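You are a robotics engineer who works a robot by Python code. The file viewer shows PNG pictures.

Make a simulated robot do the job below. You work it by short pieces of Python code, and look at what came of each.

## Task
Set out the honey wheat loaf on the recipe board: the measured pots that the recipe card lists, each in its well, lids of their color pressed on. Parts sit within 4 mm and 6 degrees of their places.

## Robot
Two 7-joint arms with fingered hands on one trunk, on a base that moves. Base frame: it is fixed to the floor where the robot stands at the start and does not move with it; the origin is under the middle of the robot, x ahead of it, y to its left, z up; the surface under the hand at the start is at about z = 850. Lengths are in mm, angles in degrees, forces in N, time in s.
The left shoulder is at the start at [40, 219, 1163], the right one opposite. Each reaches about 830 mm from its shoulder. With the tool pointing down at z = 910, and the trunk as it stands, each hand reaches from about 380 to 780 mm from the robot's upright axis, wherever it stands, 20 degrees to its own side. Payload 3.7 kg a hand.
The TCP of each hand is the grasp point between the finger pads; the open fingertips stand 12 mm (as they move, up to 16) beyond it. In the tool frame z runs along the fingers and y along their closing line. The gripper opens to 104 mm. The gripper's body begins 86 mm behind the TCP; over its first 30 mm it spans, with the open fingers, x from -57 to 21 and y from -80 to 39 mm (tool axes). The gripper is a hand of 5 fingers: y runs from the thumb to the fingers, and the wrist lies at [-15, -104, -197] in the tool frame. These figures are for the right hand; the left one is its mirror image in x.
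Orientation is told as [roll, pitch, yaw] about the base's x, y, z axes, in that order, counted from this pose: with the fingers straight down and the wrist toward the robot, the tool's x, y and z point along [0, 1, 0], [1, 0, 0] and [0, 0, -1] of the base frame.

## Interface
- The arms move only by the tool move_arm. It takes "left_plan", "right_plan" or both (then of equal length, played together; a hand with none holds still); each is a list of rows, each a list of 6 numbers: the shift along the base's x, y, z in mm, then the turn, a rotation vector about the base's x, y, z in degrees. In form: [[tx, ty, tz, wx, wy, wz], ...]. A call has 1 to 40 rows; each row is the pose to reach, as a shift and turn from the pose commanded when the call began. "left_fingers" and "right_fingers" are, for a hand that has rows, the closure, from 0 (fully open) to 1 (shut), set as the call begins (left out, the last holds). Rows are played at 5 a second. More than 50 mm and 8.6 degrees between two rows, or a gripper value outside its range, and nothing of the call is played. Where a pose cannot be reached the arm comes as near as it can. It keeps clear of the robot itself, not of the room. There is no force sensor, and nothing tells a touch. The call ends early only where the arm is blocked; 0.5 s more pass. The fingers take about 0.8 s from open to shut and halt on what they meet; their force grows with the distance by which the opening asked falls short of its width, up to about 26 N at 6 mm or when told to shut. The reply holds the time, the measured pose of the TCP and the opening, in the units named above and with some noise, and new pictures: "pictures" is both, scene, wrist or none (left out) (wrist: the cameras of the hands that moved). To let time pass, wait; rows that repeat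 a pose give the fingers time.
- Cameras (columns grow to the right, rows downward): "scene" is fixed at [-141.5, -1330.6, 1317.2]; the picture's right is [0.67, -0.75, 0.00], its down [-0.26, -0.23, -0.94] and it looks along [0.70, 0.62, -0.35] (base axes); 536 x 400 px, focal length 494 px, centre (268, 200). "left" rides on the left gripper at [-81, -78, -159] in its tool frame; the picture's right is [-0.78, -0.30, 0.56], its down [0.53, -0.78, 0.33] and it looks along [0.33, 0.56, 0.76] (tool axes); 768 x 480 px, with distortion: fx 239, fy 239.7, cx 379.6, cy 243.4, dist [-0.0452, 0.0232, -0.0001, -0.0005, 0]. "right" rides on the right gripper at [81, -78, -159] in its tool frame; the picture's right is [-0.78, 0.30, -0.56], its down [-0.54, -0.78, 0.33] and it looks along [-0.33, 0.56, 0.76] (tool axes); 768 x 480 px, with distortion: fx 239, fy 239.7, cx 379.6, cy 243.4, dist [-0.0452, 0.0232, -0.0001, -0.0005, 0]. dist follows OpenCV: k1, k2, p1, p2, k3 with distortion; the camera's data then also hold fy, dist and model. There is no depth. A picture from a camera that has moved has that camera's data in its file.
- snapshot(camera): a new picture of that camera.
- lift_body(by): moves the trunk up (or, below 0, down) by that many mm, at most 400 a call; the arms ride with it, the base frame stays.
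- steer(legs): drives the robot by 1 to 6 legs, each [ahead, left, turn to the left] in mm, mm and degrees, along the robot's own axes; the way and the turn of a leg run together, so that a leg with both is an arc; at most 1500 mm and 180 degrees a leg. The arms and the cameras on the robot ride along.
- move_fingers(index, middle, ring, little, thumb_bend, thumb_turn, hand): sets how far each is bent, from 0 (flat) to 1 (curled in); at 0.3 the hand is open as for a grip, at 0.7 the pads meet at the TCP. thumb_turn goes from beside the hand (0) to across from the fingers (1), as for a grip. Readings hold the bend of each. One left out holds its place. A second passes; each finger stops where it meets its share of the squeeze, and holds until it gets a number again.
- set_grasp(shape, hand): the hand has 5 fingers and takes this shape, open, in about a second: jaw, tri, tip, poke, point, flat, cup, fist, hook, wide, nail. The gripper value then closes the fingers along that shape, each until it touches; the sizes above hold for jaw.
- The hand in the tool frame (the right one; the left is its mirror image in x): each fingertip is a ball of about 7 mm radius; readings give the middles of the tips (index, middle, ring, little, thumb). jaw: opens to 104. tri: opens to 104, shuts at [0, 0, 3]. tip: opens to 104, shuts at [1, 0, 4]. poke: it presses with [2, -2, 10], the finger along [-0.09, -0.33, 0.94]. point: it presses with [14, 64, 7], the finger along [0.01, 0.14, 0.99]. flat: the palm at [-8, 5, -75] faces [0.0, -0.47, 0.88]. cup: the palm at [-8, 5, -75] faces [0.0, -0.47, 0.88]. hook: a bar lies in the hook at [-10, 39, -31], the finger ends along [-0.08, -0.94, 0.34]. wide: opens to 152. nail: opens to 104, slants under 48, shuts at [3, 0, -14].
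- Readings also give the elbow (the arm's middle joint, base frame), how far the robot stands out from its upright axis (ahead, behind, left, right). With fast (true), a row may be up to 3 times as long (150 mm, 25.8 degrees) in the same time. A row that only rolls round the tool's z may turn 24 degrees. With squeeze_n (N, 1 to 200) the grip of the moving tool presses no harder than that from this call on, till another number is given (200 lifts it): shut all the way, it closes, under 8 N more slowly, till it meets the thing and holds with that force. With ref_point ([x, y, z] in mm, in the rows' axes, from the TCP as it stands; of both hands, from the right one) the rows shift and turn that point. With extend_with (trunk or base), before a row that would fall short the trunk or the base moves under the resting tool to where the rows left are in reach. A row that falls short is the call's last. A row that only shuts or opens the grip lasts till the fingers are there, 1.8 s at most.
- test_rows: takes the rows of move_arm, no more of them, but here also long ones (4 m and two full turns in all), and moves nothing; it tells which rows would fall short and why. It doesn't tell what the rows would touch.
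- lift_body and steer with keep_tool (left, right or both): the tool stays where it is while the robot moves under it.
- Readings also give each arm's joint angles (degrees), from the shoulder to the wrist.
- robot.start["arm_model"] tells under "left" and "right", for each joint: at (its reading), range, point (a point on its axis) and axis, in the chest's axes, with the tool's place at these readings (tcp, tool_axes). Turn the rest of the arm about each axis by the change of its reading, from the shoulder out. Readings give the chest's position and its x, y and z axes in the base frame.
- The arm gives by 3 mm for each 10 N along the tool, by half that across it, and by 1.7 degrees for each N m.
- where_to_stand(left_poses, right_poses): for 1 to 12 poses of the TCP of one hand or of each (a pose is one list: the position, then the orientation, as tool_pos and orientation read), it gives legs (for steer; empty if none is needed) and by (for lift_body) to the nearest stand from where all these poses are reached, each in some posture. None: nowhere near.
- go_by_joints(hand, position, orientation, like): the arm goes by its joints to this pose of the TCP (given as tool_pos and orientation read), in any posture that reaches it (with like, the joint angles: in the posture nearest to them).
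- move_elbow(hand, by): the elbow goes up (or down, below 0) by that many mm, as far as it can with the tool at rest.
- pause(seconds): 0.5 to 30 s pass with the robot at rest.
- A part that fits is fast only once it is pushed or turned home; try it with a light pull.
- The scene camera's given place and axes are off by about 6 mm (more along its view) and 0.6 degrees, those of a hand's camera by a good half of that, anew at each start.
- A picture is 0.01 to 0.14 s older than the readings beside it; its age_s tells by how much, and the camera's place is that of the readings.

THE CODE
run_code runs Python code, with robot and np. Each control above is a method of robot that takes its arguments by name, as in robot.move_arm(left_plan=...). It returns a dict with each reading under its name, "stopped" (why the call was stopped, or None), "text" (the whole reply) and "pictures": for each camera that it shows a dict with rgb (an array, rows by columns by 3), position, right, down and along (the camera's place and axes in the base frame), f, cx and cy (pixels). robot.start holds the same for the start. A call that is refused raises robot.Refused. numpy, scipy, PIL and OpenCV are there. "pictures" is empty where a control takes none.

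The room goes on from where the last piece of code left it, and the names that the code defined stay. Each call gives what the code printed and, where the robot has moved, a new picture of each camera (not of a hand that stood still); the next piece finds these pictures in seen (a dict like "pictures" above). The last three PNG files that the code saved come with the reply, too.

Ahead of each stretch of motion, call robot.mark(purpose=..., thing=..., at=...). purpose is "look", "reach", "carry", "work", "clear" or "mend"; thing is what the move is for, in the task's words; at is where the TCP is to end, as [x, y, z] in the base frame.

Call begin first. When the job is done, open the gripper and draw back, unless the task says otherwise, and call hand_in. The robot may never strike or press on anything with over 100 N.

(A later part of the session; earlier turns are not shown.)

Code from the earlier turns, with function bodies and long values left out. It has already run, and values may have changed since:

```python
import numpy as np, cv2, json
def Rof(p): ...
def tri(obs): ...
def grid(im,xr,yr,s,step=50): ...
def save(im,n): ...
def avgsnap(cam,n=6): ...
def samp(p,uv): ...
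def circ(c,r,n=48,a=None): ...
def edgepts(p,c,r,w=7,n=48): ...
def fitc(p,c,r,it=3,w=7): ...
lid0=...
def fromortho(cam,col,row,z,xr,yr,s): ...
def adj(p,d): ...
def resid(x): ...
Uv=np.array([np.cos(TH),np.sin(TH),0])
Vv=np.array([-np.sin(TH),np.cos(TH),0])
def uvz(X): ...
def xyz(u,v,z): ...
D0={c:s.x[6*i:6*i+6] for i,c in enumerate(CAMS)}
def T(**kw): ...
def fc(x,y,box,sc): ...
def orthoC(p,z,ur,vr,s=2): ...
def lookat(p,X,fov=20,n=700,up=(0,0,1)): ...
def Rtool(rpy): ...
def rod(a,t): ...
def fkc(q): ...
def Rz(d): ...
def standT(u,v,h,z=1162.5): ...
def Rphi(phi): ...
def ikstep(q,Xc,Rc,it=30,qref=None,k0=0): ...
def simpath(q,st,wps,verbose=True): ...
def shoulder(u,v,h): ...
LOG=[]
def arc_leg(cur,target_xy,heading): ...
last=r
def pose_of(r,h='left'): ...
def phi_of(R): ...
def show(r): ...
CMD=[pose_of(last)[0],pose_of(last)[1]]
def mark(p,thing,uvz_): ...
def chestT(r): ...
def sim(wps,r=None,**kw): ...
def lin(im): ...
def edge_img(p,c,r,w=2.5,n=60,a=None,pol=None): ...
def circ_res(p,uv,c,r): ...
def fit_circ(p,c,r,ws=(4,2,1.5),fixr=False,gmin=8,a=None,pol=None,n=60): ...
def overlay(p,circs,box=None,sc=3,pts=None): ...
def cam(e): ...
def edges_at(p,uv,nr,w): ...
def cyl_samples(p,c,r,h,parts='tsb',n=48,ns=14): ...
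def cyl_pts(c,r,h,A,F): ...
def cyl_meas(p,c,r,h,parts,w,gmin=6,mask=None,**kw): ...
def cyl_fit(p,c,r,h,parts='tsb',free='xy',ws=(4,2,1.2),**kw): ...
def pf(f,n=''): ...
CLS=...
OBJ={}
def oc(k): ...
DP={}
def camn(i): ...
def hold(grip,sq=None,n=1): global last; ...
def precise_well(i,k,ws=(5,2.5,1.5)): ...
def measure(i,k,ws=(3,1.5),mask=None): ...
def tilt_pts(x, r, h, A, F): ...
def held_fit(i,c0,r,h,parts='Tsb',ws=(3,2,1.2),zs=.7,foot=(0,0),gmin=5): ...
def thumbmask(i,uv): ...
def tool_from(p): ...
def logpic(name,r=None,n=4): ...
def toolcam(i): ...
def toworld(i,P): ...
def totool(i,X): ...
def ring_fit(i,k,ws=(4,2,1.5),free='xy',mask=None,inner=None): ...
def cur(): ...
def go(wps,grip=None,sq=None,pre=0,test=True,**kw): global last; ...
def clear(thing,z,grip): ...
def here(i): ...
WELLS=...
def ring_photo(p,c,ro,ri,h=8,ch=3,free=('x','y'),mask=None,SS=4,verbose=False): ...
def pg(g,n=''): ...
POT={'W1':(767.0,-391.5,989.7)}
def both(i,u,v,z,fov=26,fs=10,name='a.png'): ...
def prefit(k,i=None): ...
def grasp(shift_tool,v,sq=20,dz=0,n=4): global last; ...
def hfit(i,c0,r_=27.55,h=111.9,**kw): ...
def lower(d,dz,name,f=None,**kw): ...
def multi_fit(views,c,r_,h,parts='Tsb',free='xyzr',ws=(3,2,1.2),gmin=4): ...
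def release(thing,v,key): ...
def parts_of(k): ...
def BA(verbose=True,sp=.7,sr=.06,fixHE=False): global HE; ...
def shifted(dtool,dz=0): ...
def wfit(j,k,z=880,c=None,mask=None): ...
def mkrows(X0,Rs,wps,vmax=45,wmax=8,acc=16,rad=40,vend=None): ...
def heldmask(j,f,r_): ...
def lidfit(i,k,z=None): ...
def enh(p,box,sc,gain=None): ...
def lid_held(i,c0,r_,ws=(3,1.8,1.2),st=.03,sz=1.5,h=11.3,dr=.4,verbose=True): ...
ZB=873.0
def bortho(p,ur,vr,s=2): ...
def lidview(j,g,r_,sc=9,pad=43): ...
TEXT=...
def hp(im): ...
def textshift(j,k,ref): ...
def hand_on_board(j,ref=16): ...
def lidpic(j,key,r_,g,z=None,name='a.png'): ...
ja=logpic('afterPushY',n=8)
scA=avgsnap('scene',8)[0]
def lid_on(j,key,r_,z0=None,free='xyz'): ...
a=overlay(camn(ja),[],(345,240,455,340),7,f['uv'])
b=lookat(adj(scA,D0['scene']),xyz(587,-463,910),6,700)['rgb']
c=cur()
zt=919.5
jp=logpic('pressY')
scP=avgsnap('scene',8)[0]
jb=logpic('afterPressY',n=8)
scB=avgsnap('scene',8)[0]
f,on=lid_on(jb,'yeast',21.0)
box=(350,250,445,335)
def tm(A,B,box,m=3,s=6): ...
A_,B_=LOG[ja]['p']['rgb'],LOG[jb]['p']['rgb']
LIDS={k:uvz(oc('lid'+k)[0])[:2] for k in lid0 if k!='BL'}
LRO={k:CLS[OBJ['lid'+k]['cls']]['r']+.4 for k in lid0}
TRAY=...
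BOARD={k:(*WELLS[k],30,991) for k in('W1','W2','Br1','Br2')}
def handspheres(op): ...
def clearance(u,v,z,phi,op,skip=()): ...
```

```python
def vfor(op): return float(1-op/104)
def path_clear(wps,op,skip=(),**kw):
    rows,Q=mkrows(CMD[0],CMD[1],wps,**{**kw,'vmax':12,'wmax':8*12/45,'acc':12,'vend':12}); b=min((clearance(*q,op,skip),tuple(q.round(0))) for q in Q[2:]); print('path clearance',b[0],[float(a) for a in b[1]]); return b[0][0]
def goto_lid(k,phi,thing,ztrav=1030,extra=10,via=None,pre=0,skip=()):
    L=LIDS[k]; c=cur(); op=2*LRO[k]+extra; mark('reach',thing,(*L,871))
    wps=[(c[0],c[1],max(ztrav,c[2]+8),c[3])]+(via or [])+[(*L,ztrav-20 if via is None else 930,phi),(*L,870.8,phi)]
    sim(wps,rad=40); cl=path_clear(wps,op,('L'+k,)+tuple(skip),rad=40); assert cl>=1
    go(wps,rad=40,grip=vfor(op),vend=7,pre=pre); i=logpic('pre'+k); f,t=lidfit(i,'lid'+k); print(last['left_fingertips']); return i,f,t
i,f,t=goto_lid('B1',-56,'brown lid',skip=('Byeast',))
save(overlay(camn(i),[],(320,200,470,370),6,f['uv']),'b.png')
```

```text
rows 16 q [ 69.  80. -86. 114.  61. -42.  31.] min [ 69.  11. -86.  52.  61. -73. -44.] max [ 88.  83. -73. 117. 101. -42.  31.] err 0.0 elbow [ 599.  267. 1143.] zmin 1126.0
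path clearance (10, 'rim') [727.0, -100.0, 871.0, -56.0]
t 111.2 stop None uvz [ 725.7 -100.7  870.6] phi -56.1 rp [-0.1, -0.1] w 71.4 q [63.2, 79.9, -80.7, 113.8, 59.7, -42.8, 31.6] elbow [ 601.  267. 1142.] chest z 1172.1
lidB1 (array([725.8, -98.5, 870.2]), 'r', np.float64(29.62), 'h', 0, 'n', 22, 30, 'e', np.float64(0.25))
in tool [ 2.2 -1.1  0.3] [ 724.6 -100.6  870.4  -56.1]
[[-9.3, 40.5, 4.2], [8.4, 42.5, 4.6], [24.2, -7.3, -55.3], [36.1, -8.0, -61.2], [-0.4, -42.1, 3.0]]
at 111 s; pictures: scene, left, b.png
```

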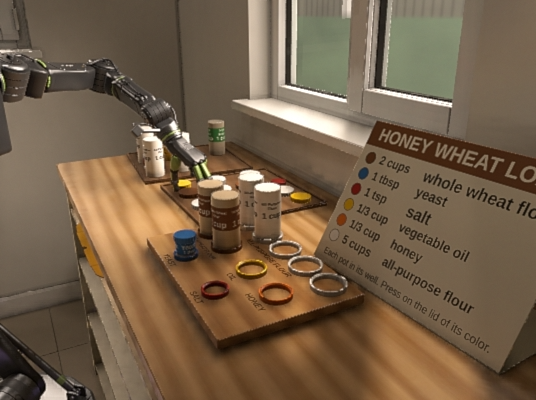

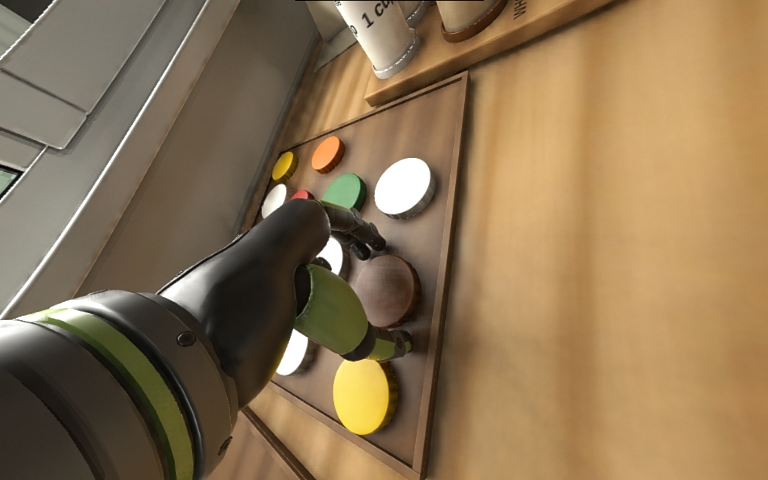

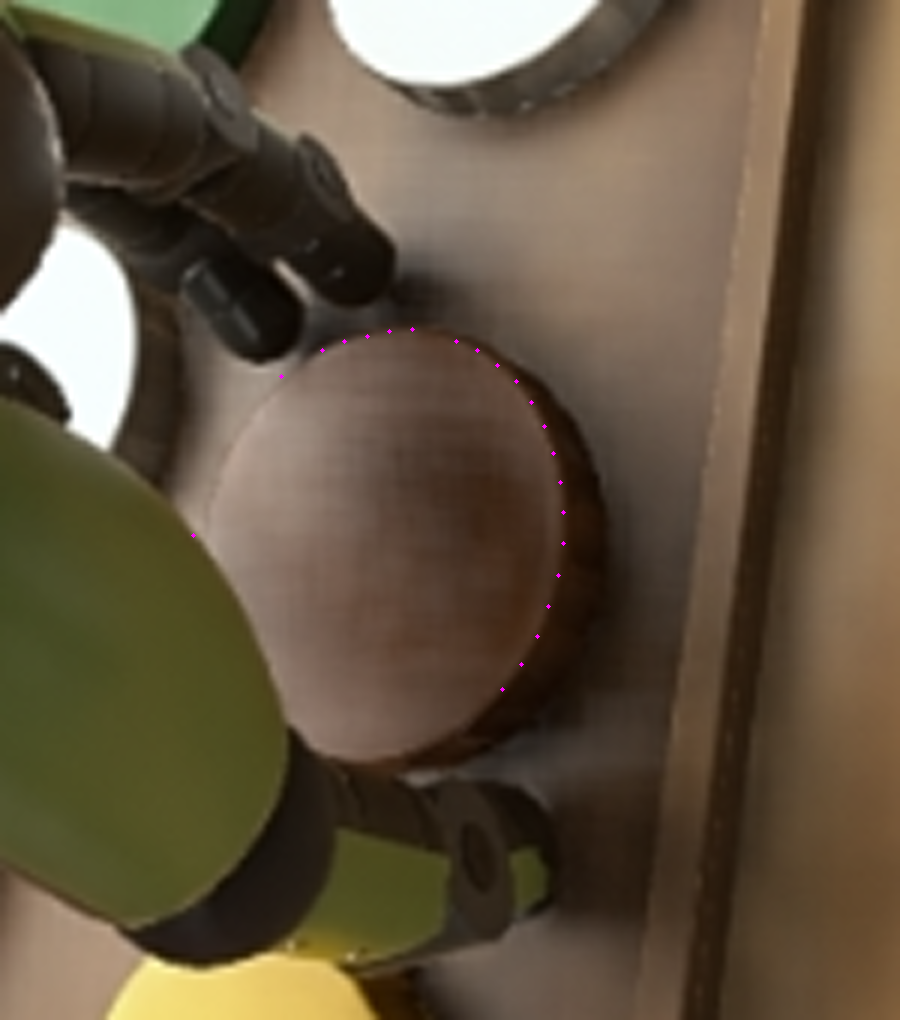

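```python
def grip_lid(k,t,sq=26):
    global last
    d=CMD[1]@np.r_[t[0]-.6,t[1]+.6,0]; d=d if np.linalg.norm(d)>1 else np.zeros(3)
    row=[float(a) for a in d]+[0,0,0]
    last=robot.move_arm(left_plan=[row]*4,left_fingers=vfor(2*LRO[k]-9),squeeze_n=sq); CMD[0]=CMD[0]+d; show(last); print('tips',last['left_fingertips'])
    ig=logpic('grip'+k,n=6); r_=LRO[k]-.4; z=totool(ig,xyz(*LIDS[k],870.2))[2]
    g=lid_held(ig,[.6,-.6,z],r_,st=.01,sz=.5); return ig,g
ig,g=grip_lid('B1',t); save(lidview(ig,g,29.6,8,52),'a.png')
```

```text
t 112.5 stop None uvz [ 726.5 -100.5  871. ] phi -56.1 rp [-0.1, -0.1] w 50.2 q [63.2, 80.1, -80.7, 113.6, 60.1, -42.6, 31.2] elbow [ 599.  268. 1142.] chest z 1172.1
tips [[-8.8, 32.2, 3.7], [8.8, 33.6, 2.9], [23.7, -6.9, -59.9], [35.9, -6.4, -66.5], [-0.4, -34.1, 2.9]]
lid in tool [ 2.9 -0.1  0.3] tilt [0.  0.2] n 72 77 top [727.9 -98.2 870.5] mouth [728.  -98.3 859.2] hand [725.6 -99.9 870.7 -56.1]
at 112 s; pictures: scene, left, a.png
```

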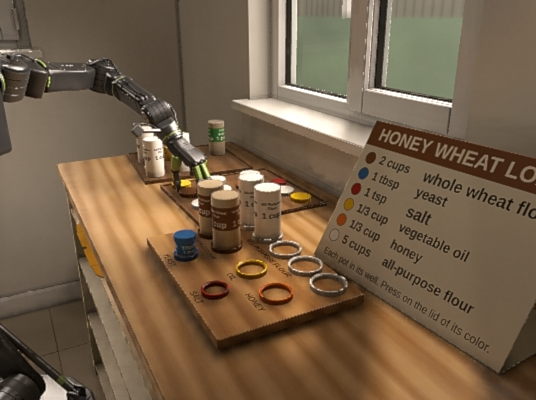

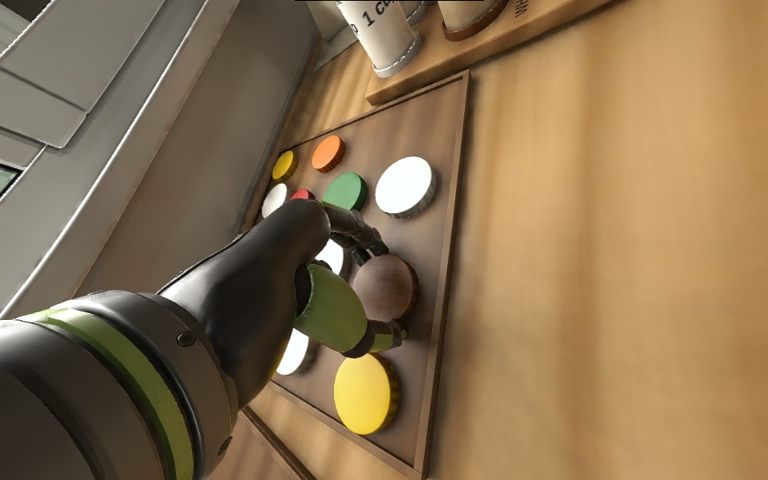

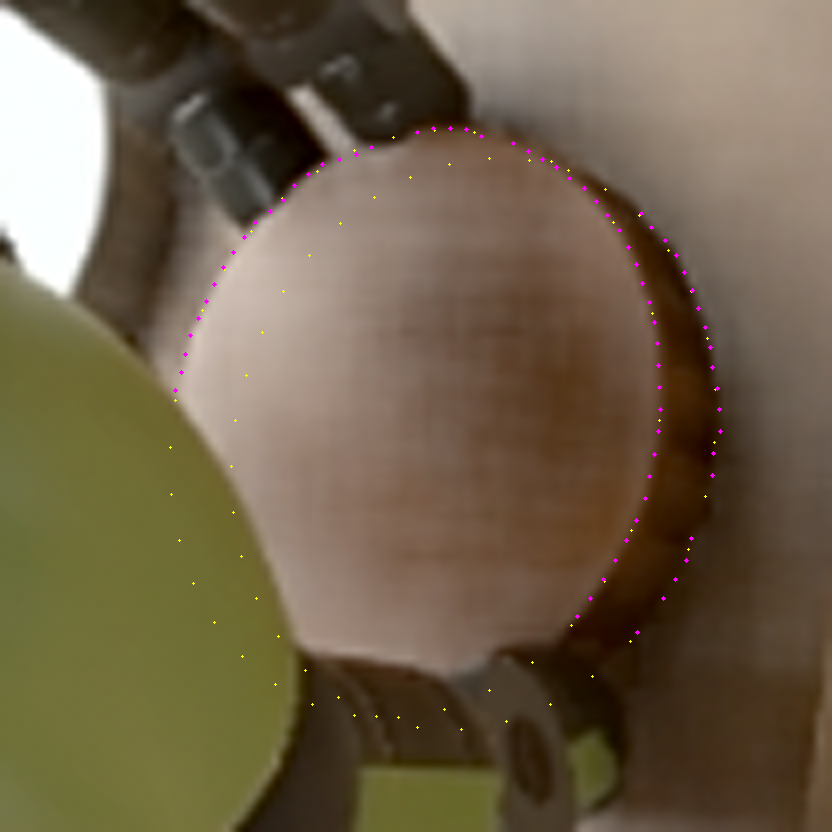

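```python
del LIDS['B1']; c=cur(); mark('carry','brown lid',(*WELLS['Br1'],990))
go([(c[0],c[1],c[2]+30,c[3]),(c[0]-20,c[1]-15,1030,-45)],rad=20); il=logpic('liftB1',n=6); g1=lid_held(il,g['top'],29.6)
b=last['robot x, y, heading']; print(uvz([b[0],b[1],0]))
leg=arc_leg(b,xyz(160,-308,0)[:2],b[2]); print(leg)
r=robot.steer(legs=[leg]); last=r; show(r); print(r['stopped'],uvz(list(r['robot x, y, heading'][:2])+[0]),r['robot x, y, heading'],r['stands out'])
i=logpic('stand2',n=6); print(here(i),hand_on_board(i))
Xa=(LOG[i]['X']+LOG[i]['Xr'])/2; CMD[0]=Xa+(xyz(*cur()[:3])-(LOG[il]['X']+LOG[il]['Xr'])/2); CMD[1]=Rphi(phi_of(LOG[i]['R'])); print(cur())
g2=lid_held(i,g['top'],29.6); save(np.hstack([lidview(il,g1,29.6,7,52),lidview(i,g2,29.6,7,52)]),'a.png')
```

```text
t 114.2 stop None uvz [ 707.8 -114.4 1030.8] phi -45.1 rp [0.0, -0.1] w 53.4 q [79.5, 78.3, -67.6, 122.6, 69.8, -73.6, 43.3] elbow [ 609.  256. 1171.] chest z 1175.5
lid in tool [ 2.6 -0.8 -0.6] tilt [-0.5 -0.2] n 75 81 top [ 707.3 -112.2 1031.2] mouth [ 707.3 -112.2 1019.9] hand [ 706.1 -114.6 1030.7  -44.9]
[161.59271946 -48.53156722   0.        ]
[173.78403153424452, -192.67982444841684, 0.0]
t 116.5 stop None uvz [ 704.2 -376.2 1029.9] phi -45.1 rp [0.0, 0.0] w 52.4 q [79.4, 78.2, -67.6, 122.6, 69.8, -73.6, 43.3] elbow [ 604.   -3. 1167.] chest z 1176.2
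None [ 159.31331965 -307.30199508    0.        ] [45.8, -343.1, -62.0] [515.0, 335.0, 595.0, 588.0]
[ 704.8 -375.6 1029.6  -45. ] [-0.85967188 -0.71255269]
[ 705.34773518 -375.15811007 1029.01906385  -45.04837949]
lid in tool [ 2.9 -0.6 -0. ] tilt [-3.3 -0.4] n 74 78 top [ 706.5 -373.1 1029.6] mouth [ 706.  -373.5 1018.3] hand [ 704.8 -375.6 1029.6  -45. ]
at 117 s; pictures: scene, right, left, a.png
```

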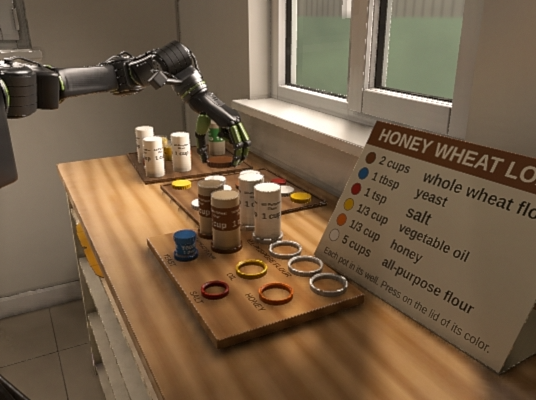

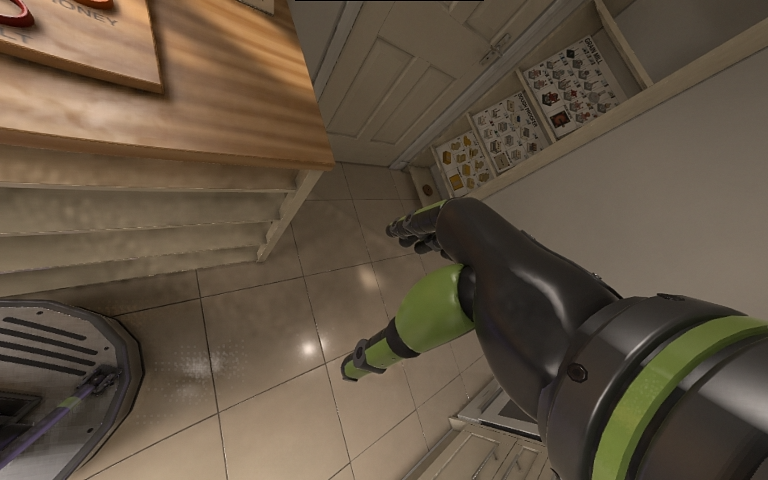

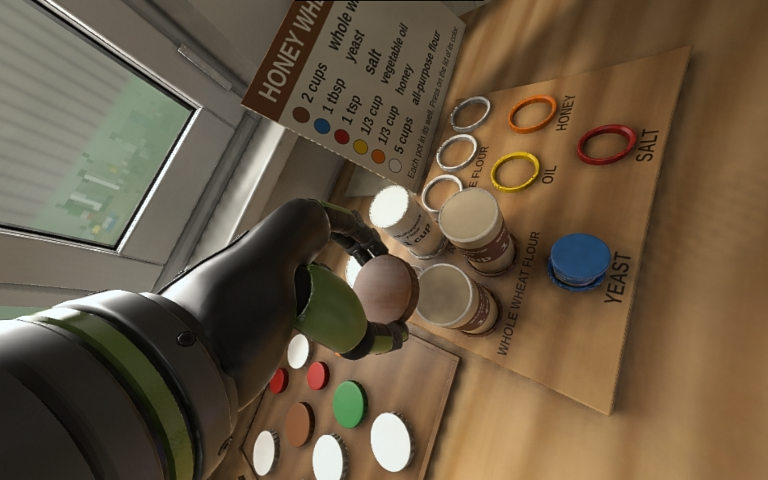

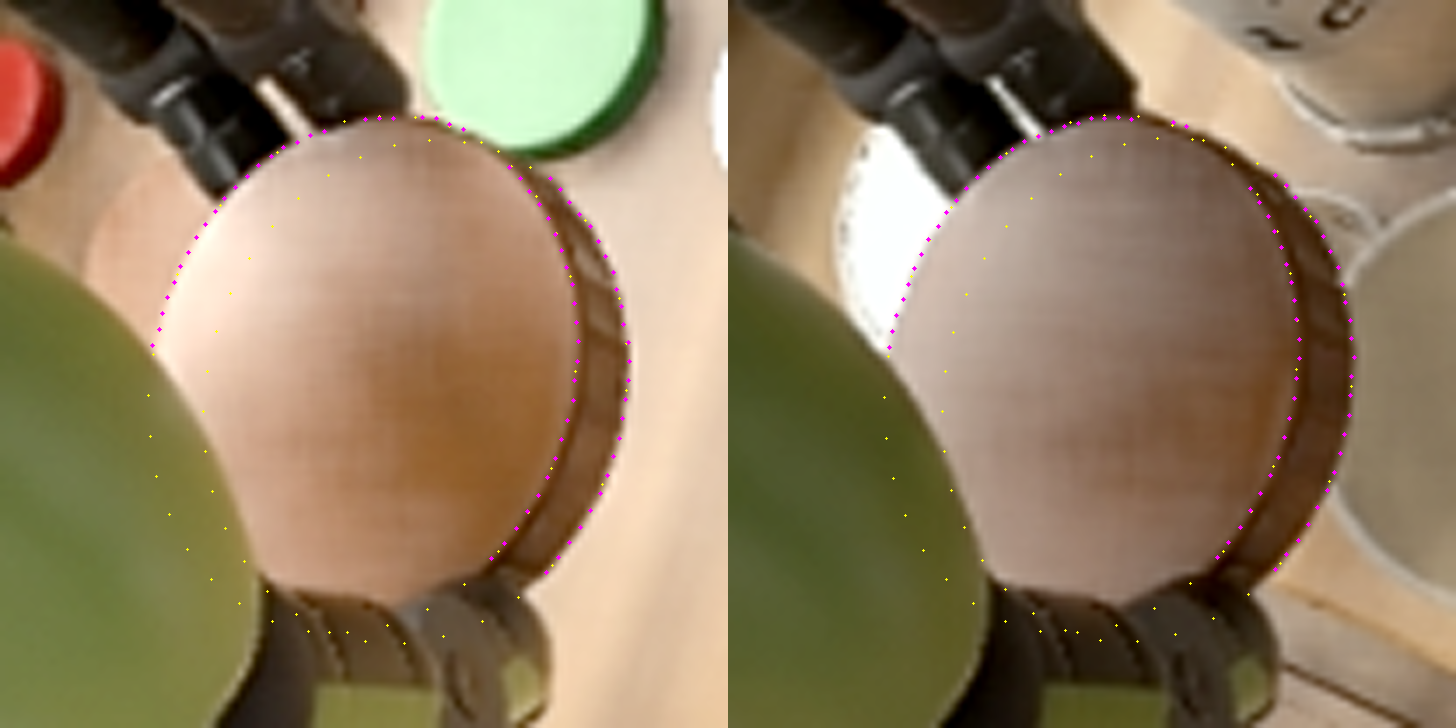

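```python
REG=set([16])
def reg(j,verbose=False):
    if j in REG: return True
    for it in range(2):
        o=uvz(camn(j)['position']); A=[];b=[]
        for k,((u0,u1),(v0,v1)) in TEXT.items():
            d,q=textshift(j,k,16)
            if q>.85:
                s_=(np.array([(u0+u1)/2,(v0+v1)/2])-o[:2])/(o[2]-ZB)
                A+=[[1,0,s_[0]],[0,1,s_[1]]]; b+=list(d)
        if not A: return False
        A=np.vstack([np.array(A)/.15,np.eye(3)/.8]); b=np.r_[np.array(b)/.15,0,0,0]; x=np.linalg.lstsq(A,b,rcond=None)[0]
        if it==1: x[2]*=.3
        dw=-xyz(*x); D=DP.get(j,np.zeros(6)).copy(); D[:3]+=Rof(camn(j))@dw; DP[j]=D
        if verbose and it==0: print('reg',j,LOG[j]['name'],x.round(2),(len(b)-3)//2)
        if it==0 and np.linalg.norm(x)<1.5: break
    REG.add(j); return True
idx={l['name']:j for j,l in enumerate(LOG)}
for j in (11,12,13,17,21,22,23,27,29,33,ja,jb,idx['stand2']): reg(j,True)
def rim(key,views,z=987.5,r_=27.5,free='xyz',parts='ts',h=100):
    f=multi_fit(views,xyz(*WELLS[key],z),r_,h,parts,free); pf(f,key); return f
s2=idx['stand2']
fs={'Br1':rim('Br1',[21,22,s2,33,ja]),'Br2':rim('Br2',[s2,33,ja,27]),'W2':rim('W2',[16,17,s2]),'W1':rim('W1',[11,12,13])}
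ims=[]
for k,j in [('Br1',s2),('Br1',21),('Br2',s2),('Br2',33),('W2',s2),('W1',11)]:
    f=fs[k]; q=lookat(camn(j),f['c'],24,480); ims.append(overlay(q,[(f['c'],27.5)],sc=1))
save(np.vstack([np.hstack(ims[:3]),np.hstack(ims[3:])]),'a.png')
f=multi_fit([ja,s2,idx['preB1'] if False else ja],xyz(587,-463,921),21.0,0,'T','xyz'); pf(f,'blue lid')
f=multi_fit([29,30,31],xyz(587,-463,917),19.0,25,'ts','xyz'); pf(f,'yeast rim')
```

```text
reg 11 hovW2 [-0.42 -0.01  0.44] 6
reg 12 setW2 [-1.   -0.67 -0.05] 6
reg 13 relW2 [-0.16  0.61 -1.17] 6
reg 17 setBr1 [ 0.19  0.33 -0.49] 9
reg 21 hovBr2 [-0.14 -0.36 -0.04] 8
reg 22 setBr2 [ 1.35  0.68 -0.73] 8
reg 23 relBr2 [ 0.88  0.34 -0.12] 8
reg 27 hovYw [ 0.61  0.23 -0.69] 3
reg 29 relY [ 0.65  0.06 -0.62] 2
reg 33 hovLY [1.97 0.1  0.08] 3
reg 37 afterPushY [-0.22 -0.32 -0.93] 3
reg 39 afterPressY [-1.33 -0.31 -0.09] 3
reg 43 stand2 [-0.86 -0.67  0.07] 8
Br1 (array([ 674.9, -387.5,  987.3]), 'r', 27.5, 'h', 100, 'n', 106, 130, 'e', np.float64(0.34))
Br2 (array([ 674.3, -464.5,  986.8]), 'r', 27.5, 'h', 100, 'n', 96, 116, 'e', np.float64(0.29))
W2 (array([ 767.8, -464.9,  985.9]), 'r', 27.5, 'h', 100, 'n', 103, 116, 'e', np.float64(0.28))
W1 (array([ 766.8, -391.2,  990.3]), 'r', 27.5, 'h', 100, 'n', 76, 85, 'e', np.float64(0.27))
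blue lid (array([ 587.1, -463.1,  921.9]), 'r', 21.0, 'h', 0, 'n', 122, 126, 'e', np.float64(0.17))
yeast rim (array([ 587.2, -464.9,  916.4]), 'r', 19.0, 'h', 25, 'n', 105, 122, 'e', np.float64(0.37))
at 117 s; pictures: a.png
```

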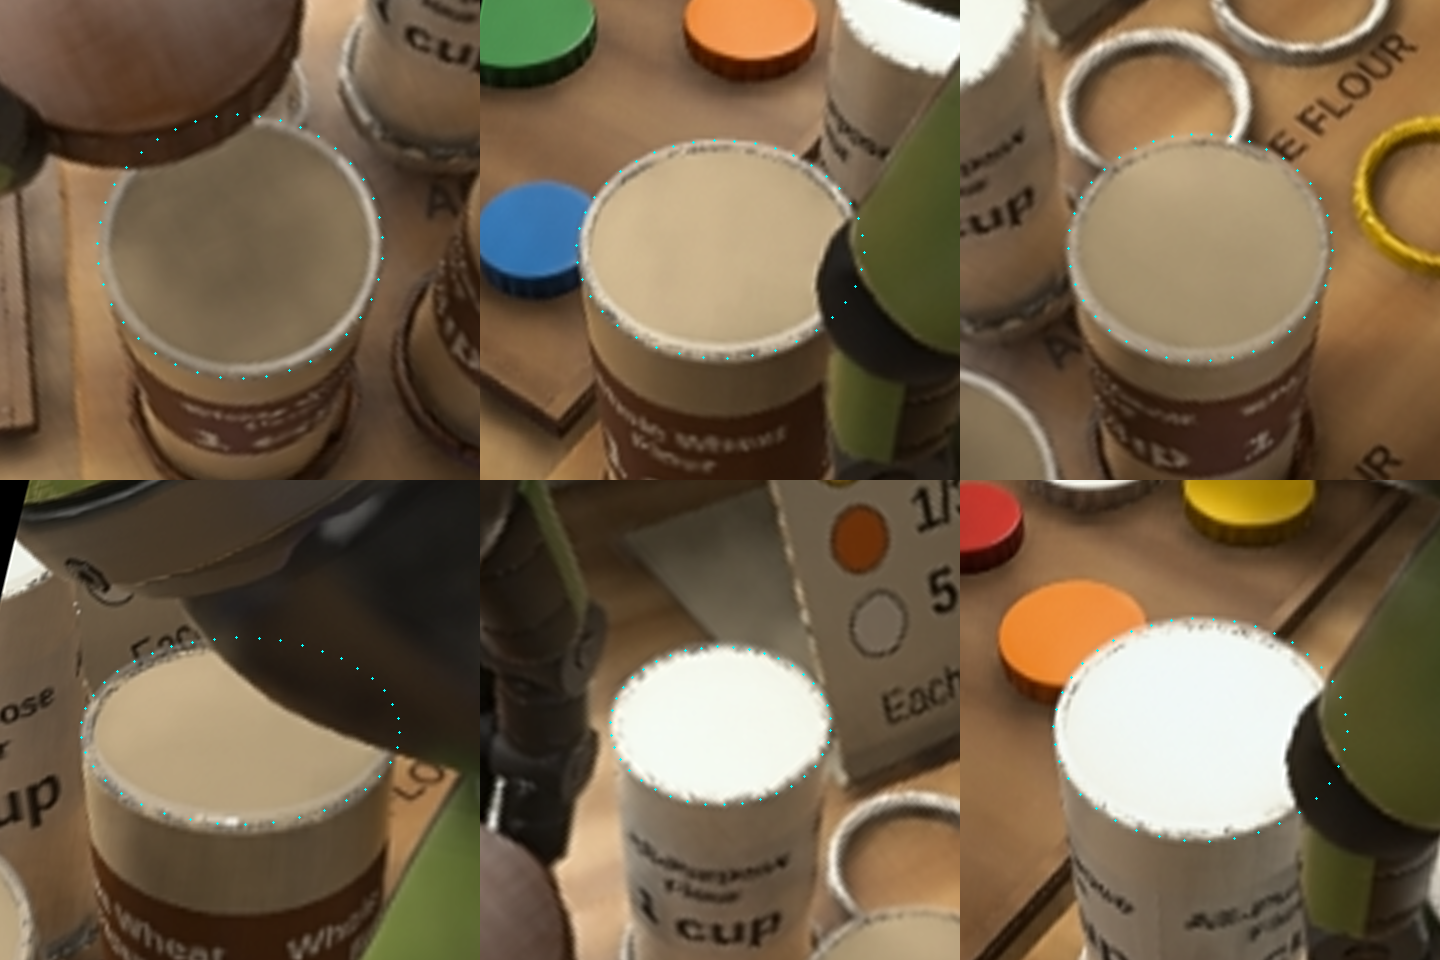

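```python
POT.update({'Br1':(674.8,-387.7,987),'Br2':(674.2,-464.6,987),'W2':(767.5,-465,987),'W1':(768.6,-388.9,987)})
def lid_target(key,top,phi,gap):
    w=POT[key]; off=uvz(Rphi(phi)@np.r_[top[:2],0]); return np.array([w[0]-off[0],w[1]-off[1],w[2]+gap+11.5+top[2],phi])
def hand_b(j): 
    return uvz(toworld(j,np.zeros(3)))
def lid_check(j,key,top,r_,refit=True):
    ok=reg(j); g_=lid_held(j,top,r_,st=.015,sz=.6); w=np.array(POT[key]); print('registered',ok,'hand',hand_b(j).round(1),'cmd',uvz(CMD[0]).round(1),'lid-pot',(g_['tw']-w).round(1)); return g_
top=np.array([2.7,-.6,-.3]); t=lid_target('Br1',top,-45,6)
go([t+[0,0,14,0],t],rad=15,vend=6); j=logpic('hovLBr1',n=6); g=lid_check(j,'Br1',top,29.6)
def lidpic(j,key,r_,g,name='a.png'):
    sc=avgsnap('scene',4)[0]; w=POT[key]
    a=lidview(j,g,r_,6,58); b=lookat(adj(sc,D0['scene']),xyz(w[0],w[1],w[2]),6,696)['rgb']; save(np.hstack([a,b]),name)
lidpic(j,'Br1',29.6,g)
```

```text
t 117.8 stop None uvz [ 672.9 -388.3 1003.9] phi -45.0 rp [0.0, -0.1] w 52.9 q [76.4, 75.9, -69.2, 128.5, 63.5, -74.1, 51.9] elbow [ 612.  -11. 1164.] chest z 1176.0
lid in tool [ 2.9 -0.5 -0.2] tilt [-3.1 -0.2] n 75 79 top [ 674.9 -387.  1004.8] mouth [ 674.5 -387.4  993.5] hand [ 673.1 -389.6 1005.2  -45. ]
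registered True hand [ 673.2 -389.4 1004.6] cmd [ 673.3 -390.  1004.2] lid-pot [ 0.1  0.7 17.8]
at 118 s; pictures: scene, left, a.png
```

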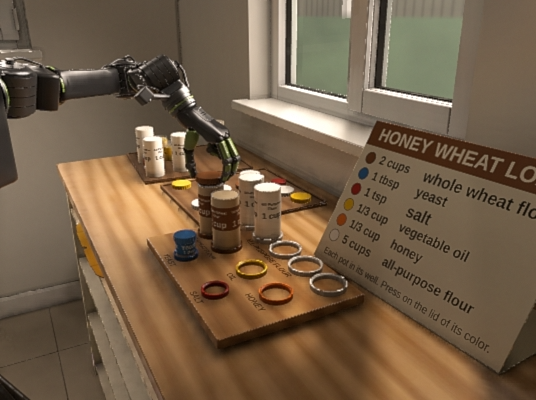

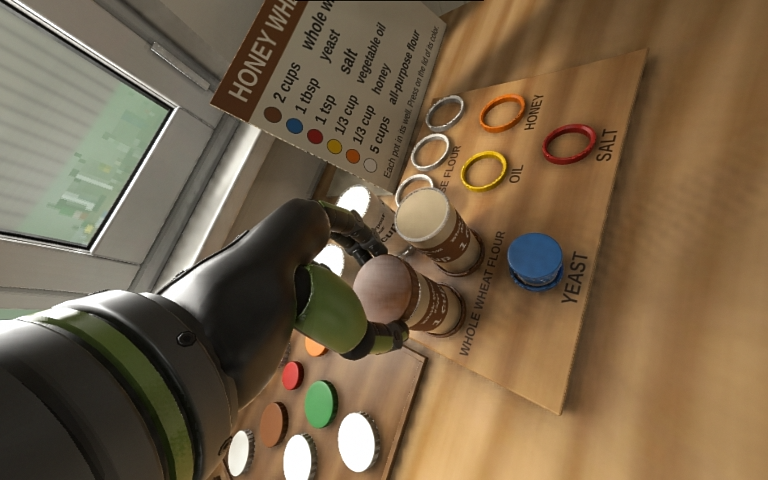

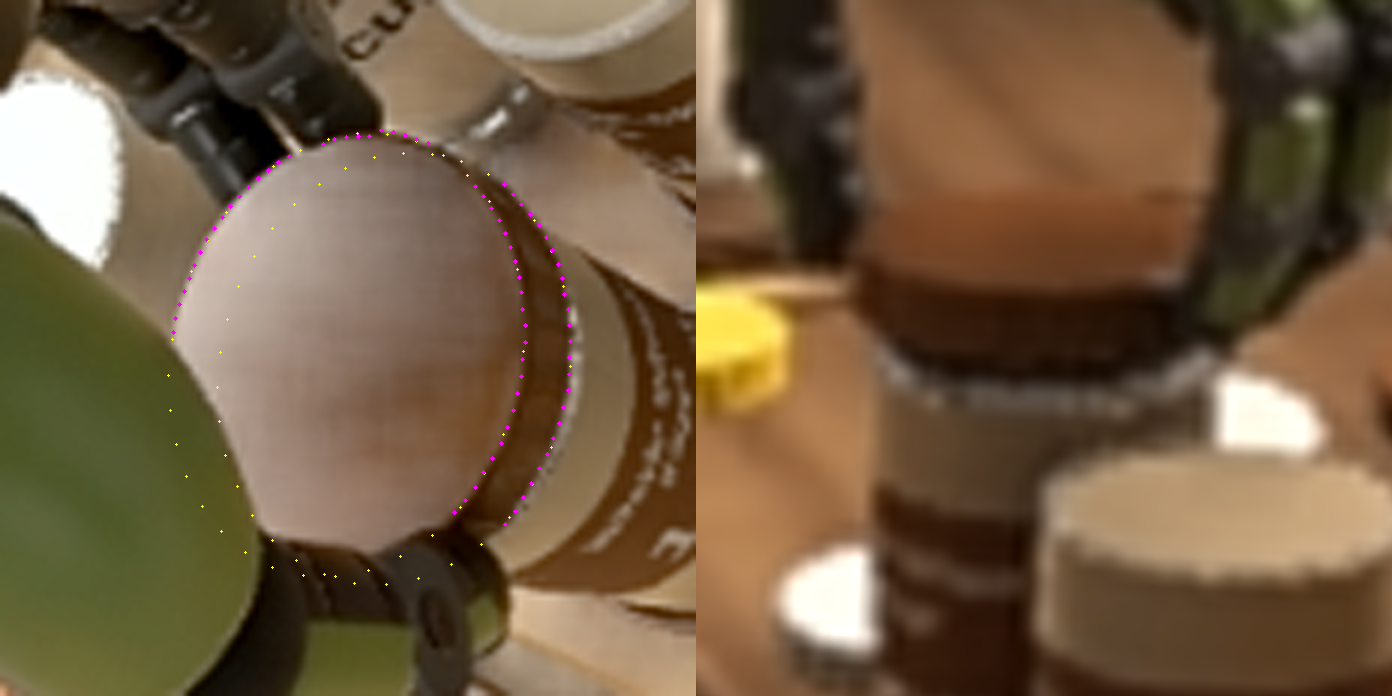

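```python
mark('work','brown lid',(*POT['Br1'][:2],990))
TR=[j]
def step(dz,d=(0,0),name='step'):
    c=cur(); global last
    row=[float(a) for a in xyz(d[0],d[1],dz)]+[0,0,0]; n=max(1,int(np.ceil(abs(dz)/4)))
    last=robot.move_arm(left_plan=[[a*(k+1)/n for a in row] for k in range(n)]); CMD[0]=CMD[0]+np.array(row[:3]); j=logpic(name,n=6); reg(j)
    hb=hand_b(j); print('cmd z',round(uvz(CMD[0])[2],1),'hand',hb.round(1),'read z',round(last['left_tool_pos'][2],1),'give',round(hb[2]-uvz(CMD[0])[2],1),'w',last['left_width'],last['stopped']); return j
for dz,d in [(-10,(0,-.5)),(-2.5,(0,0)),(-2.5,(0,0)),(-2.5,(0,0)),(-2.5,(0,0))]:
    j=step(dz,d); TR.append(j); g=lid_held(j,top,29.6,st=.02,sz=.6)
box=(350,245,450,340); save(np.vstack([np.hstack([enh(LOG[k]['p'],box,5) for k in TR[a:a+3]]) for a in(0,3)]),'b.png')
lidpic(j,'Br1',29.6,g)
```

```text
cmd z 994.2 hand [ 673.1 -389.9  995.8] read z 994.7 give 1.6 w 52.9 None
lid in tool [ 2.7 -0.7 -0.6] tilt [-1.7 -0.1] n 75 79 top [ 674.5 -387.5  996.4] mouth [ 674.2 -387.7  985.1] hand [ 674.1 -390.3  994.7  -45. ]
cmd z 991.7 hand [ 673.8 -389.4  992.9] read z 993.1 give 1.2 w 52.9 None
lid in tool [ 2.7 -0.7 -0.4] tilt [-2.5 -0. ] n 71 78 top [ 675.2 -387.   993.4] mouth [ 674.9 -387.4  982.1] hand [ 674.  -388.8  992.6  -45. ]
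cmd z 989.2 hand [ 673.1 -389.6  990.8] read z 990.7 give 1.6 w 52.9 None
lid in tool [ 2.8 -0.5 -0.5] tilt [-1.1 -0.4] n 71 76 top [ 674.7 -387.2  991.3] mouth [ 674.5 -387.4  980. ] hand [ 673.2 -389.8  990.4  -45. ]
cmd z 986.7 hand [ 673.5 -389.7  989.9] read z 989.2 give 3.2 w 52.9 None
lid in tool [ 2.9 -0.4 -0.6] tilt [-1.1 -0.5] n 72 75 top [ 675.3 -387.4  990.5] mouth [ 675.2 -387.5  979.2] hand [ 672.9 -389.8  988.7  -44.9]
cmd z 984.2 hand [ 673.1 -389.7  989. ] read z 988.7 give 4.8 w 52.4 None
lid in tool [ 2.9 -0.5 -2. ] tilt [-0.9 -1.1] n 72 76 top [ 674.7 -387.3  991. ] mouth [ 674.5 -387.3  979.7] hand [ 672.6 -390.8  989.5  -44.9]
at 121 s; pictures: scene, left, b.png, a.png
```

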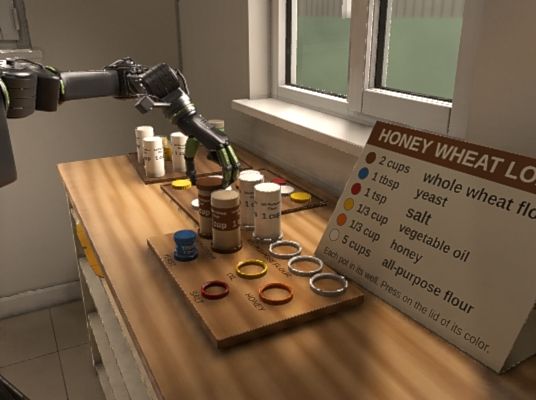

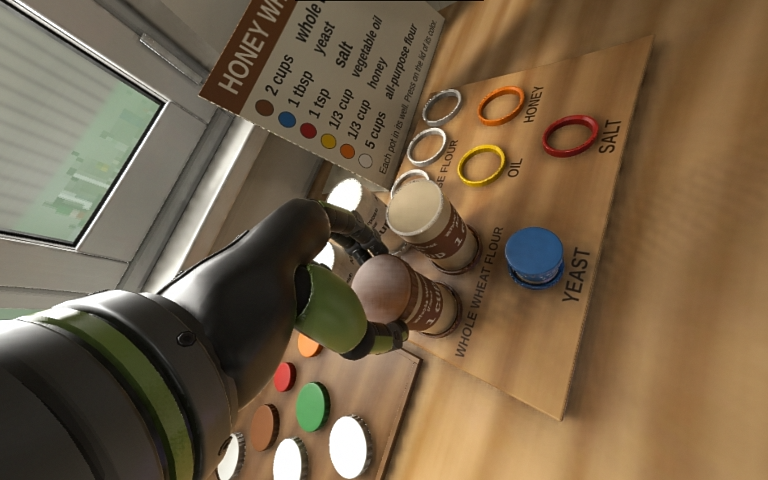

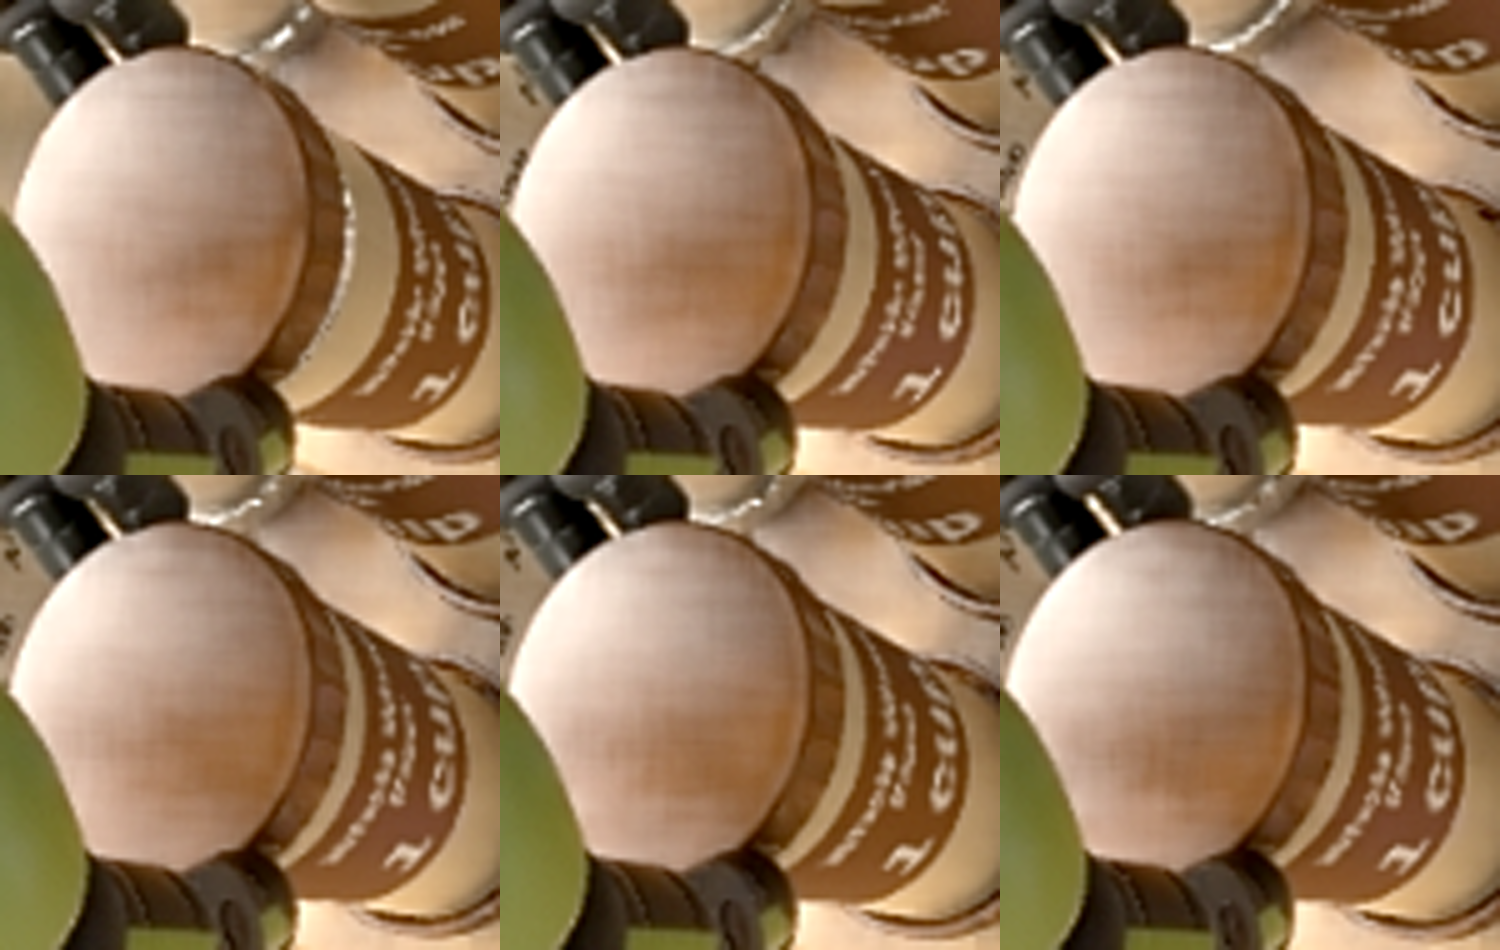

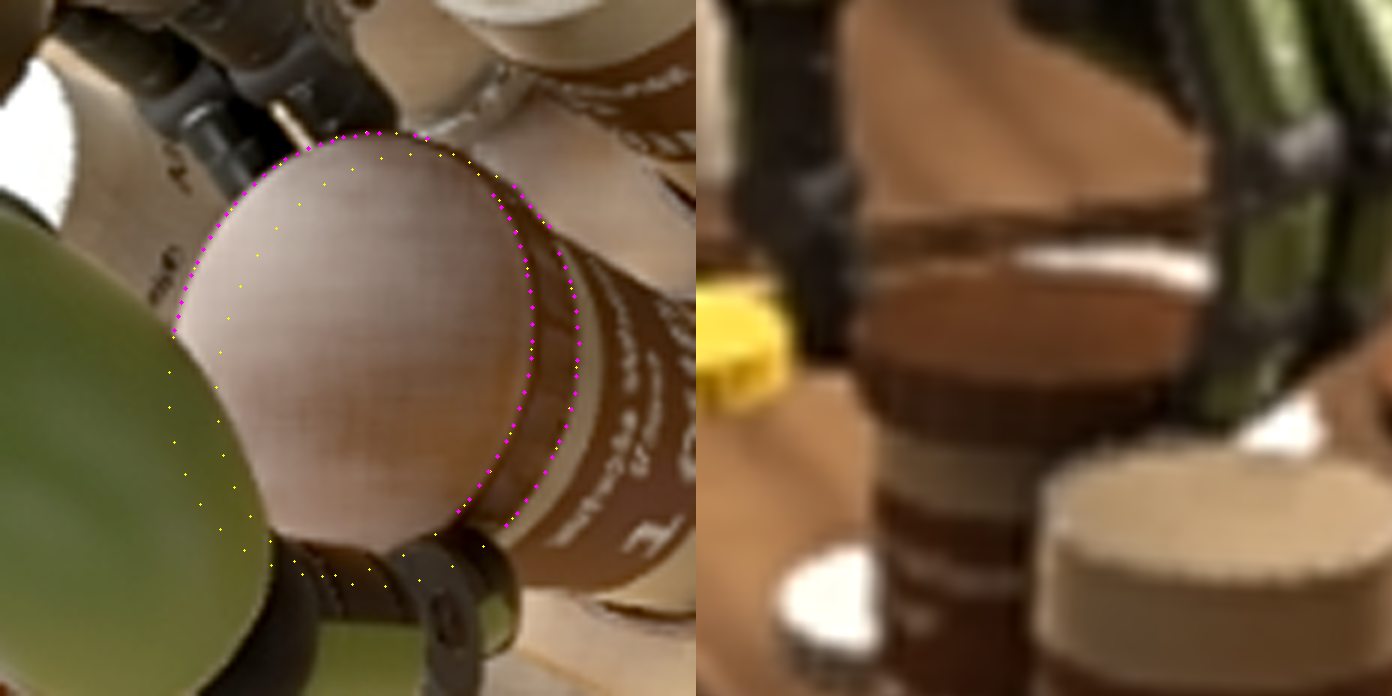

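```python
def rows_z(zs,uv=None):
    c=cur(); t=c[:2] if uv is None else np.array(uv)
    return [[float(a) for a in xyz(t[0]-c[0],t[1]-c[1],z-c[2])]+[0,0,0] for z in zs]
def play(rows,grip=None,sq=None):
    global last
    a=dict(left_plan=rows)
    if grip is not None: a['left_fingers']=float(grip)
    if sq is not None: a['squeeze_n']=sq
    last=robot.move_arm(**a); CMD[0]=CMD[0]+np.array(rows[-1][:3]); show(last)
    if last['stopped']: print(last['text']); raise RuntimeError('stopped')
def unhand(key,r_,thing):
    w=POT[key]; zt=w[2]+4; c=cur(); mark('work',thing,(w[0],w[1],zt+11))
    z0=zt-.5; play(rows_z([c[2]+(z0-c[2])*.6,z0])+rows_z([zt+6,zt+15.5],w[:2]),grip=vfor(2*r_+9),sq=200)
    j=logpic('un'+key,n=6); reg(j); f,on=lid_on(j,key,r_,4); return j,f,on
j,f,on=unhand('Br1',29.6,'brown lid'); scA=avgsnap('scene',8)[0]; ja=j
zt=991
play(rows_z([zt+15.5,zt+15.5,zt+11,zt+7,zt+3,zt-.5]),grip=vfor(26)); jp=logpic('pressBr1',n=6); reg(jp); print(hand_b(jp).round(1),uvz(CMD[0]).round(1),last['left_fingertips']); scP=avgsnap('scene',8)[0]
save(np.hstack([enh(LOG[k]['p'],(350,240,470,345),6) for k in (ja,jp)]),'a.png')
save(np.hstack([lookat(adj(s_,D0['scene']),xyz(675,-388,980),6,600)['rgb'] for s_ in (scA,scP)]),'b.png')
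```

```text
t 122.2 stop None uvz [ 674.4 -387.7 1006.2] phi -44.9 rp [-0.1, -0.1] w 67.8 q [76.1, 76.5, -68.2, 128.3, 64.3, -74.1, 51.0] elbow [ 612.  -13. 1158.] chest z 1176.8
Br1 lid top free fit [ 675.4 -387.4  990.3] on pot axis [ 674.8 -387.4  991.3] n 73 84 shift [ 0. -0.]
t 124.7 stop None uvz [ 671.3 -385.9 1000.1] phi -45.1 rp [-0.1, -0.1] w 22.8 q [74.7, 76.6, -68.7, 128.4, 63.0, -72.8, 51.4] elbow [ 612.   -9. 1159.] chest z 1177.0
[ 670.8 -384.9  999.1] [ 674.8 -387.7  990.5] [[-6.5, 10.6, 1.4], [9.3, 12.0, 1.3], [25.7, -6.9, -58.5], [35.8, -8.2, -64.8], [-1.2, -8.5, -0.8]]
at 125 s; pictures: scene, left, a.png, b.png
```

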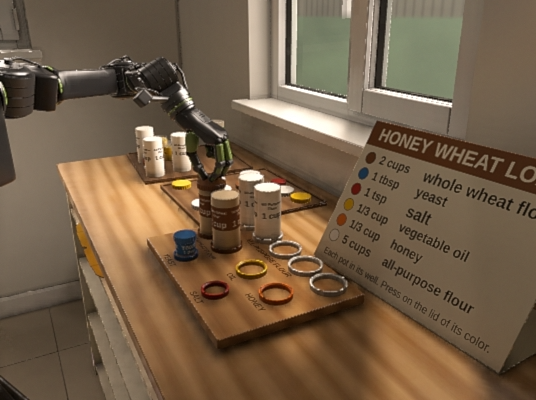

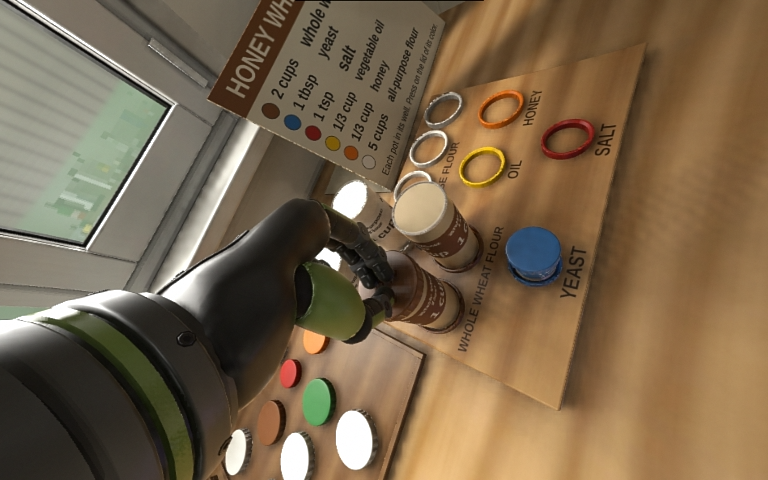

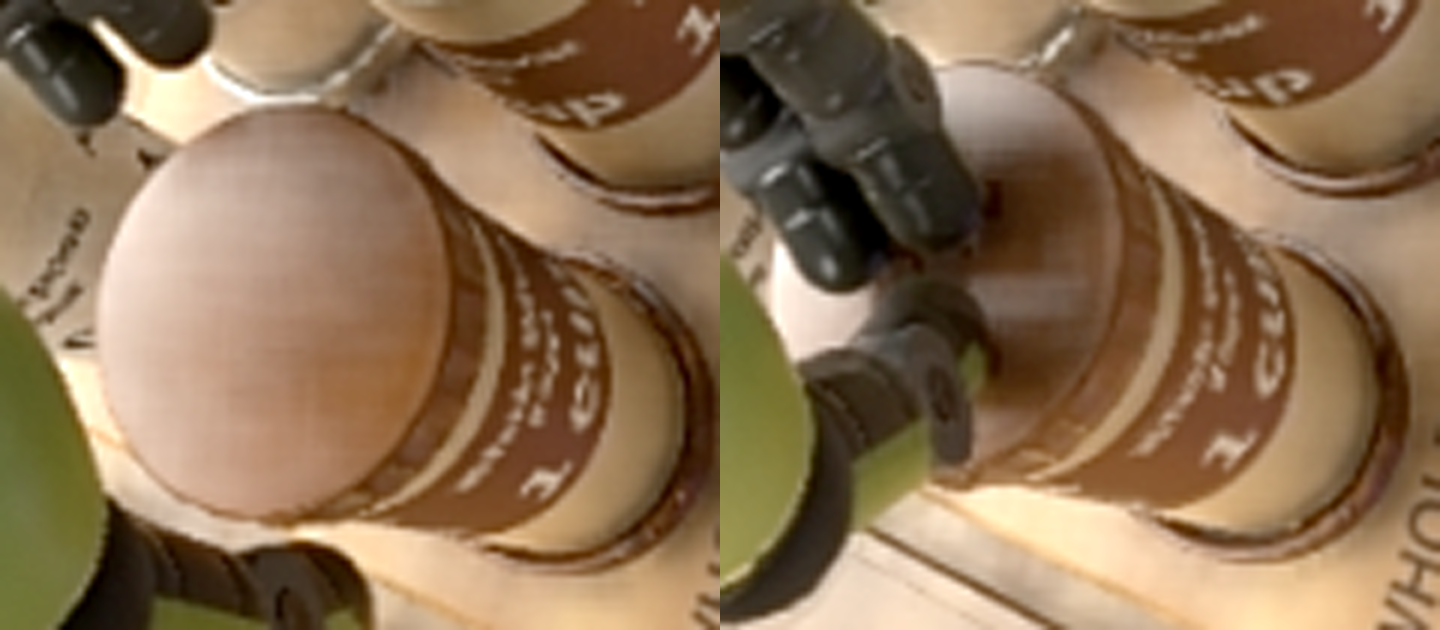

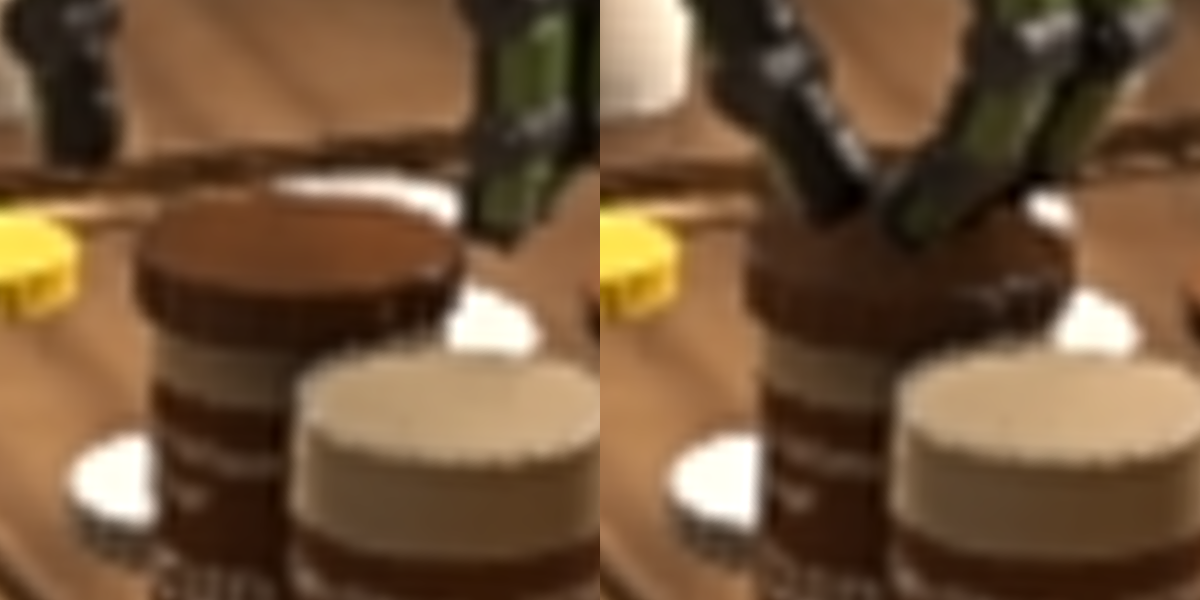

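```python
mark('clear','brown lid',(*POT['Br1'][:2],1030))
play(rows_z([zt+4,zt+9,zt+15,zt+28,zt+39])); j=logpic('afterBr1',n=6); reg(j); f,on=lid_on(j,'Br1',29.6,4); scB=avgsnap('scene',8)[0]; print(last['left_fingertips'])
for k in ('oil','salt'): print(k,wfit(j,k).round(1),np.round(WELLS[k],1))
save(np.hstack([lookat(adj(s_,D0['scene']),xyz(675,-388,980),6,600)['rgb'] for s_ in (scA,scB)]),'b.png')
print('lid',tm(scA['rgb'],scB['rgb'],(197,180,214,188),2,10),'label',tm(scA['rgb'],scB['rgb'],(197,189,210,205),2,10))
```

```text
t 126.2 stop None uvz [ 673.6 -387.  1030.3] phi -45.0 rp [0.0, -0.1] w 26.8 q [78.3, 75.7, -65.5, 127.9, 67.7, -77.7, 49.9] elbow [ 614.  -16. 1167.] chest z 1176.3
Br1 lid top free fit [ 676.9 -388.4  988.2] on pot axis [ 674.8 -388.3  991.8] n 65 71 shift [0. 0.]
[[-7.4, 20.5, 4.5], [8.6, 20.1, 3.9], [24.8, -7.0, -55.7], [35.8, -8.5, -62.0], [-0.7, -22.7, 2.9]]
oil [ 672.1 -581.8] [ 671.8 -581.8]
salt [ 585.2 -616.3] [ 584.6 -616.1]
lid (np.float64(0.5), np.float64(0.2), 0.99) label (np.float64(0.3), np.float64(0.1), 0.99)
at 126 s; pictures: scene, left, b.png
```

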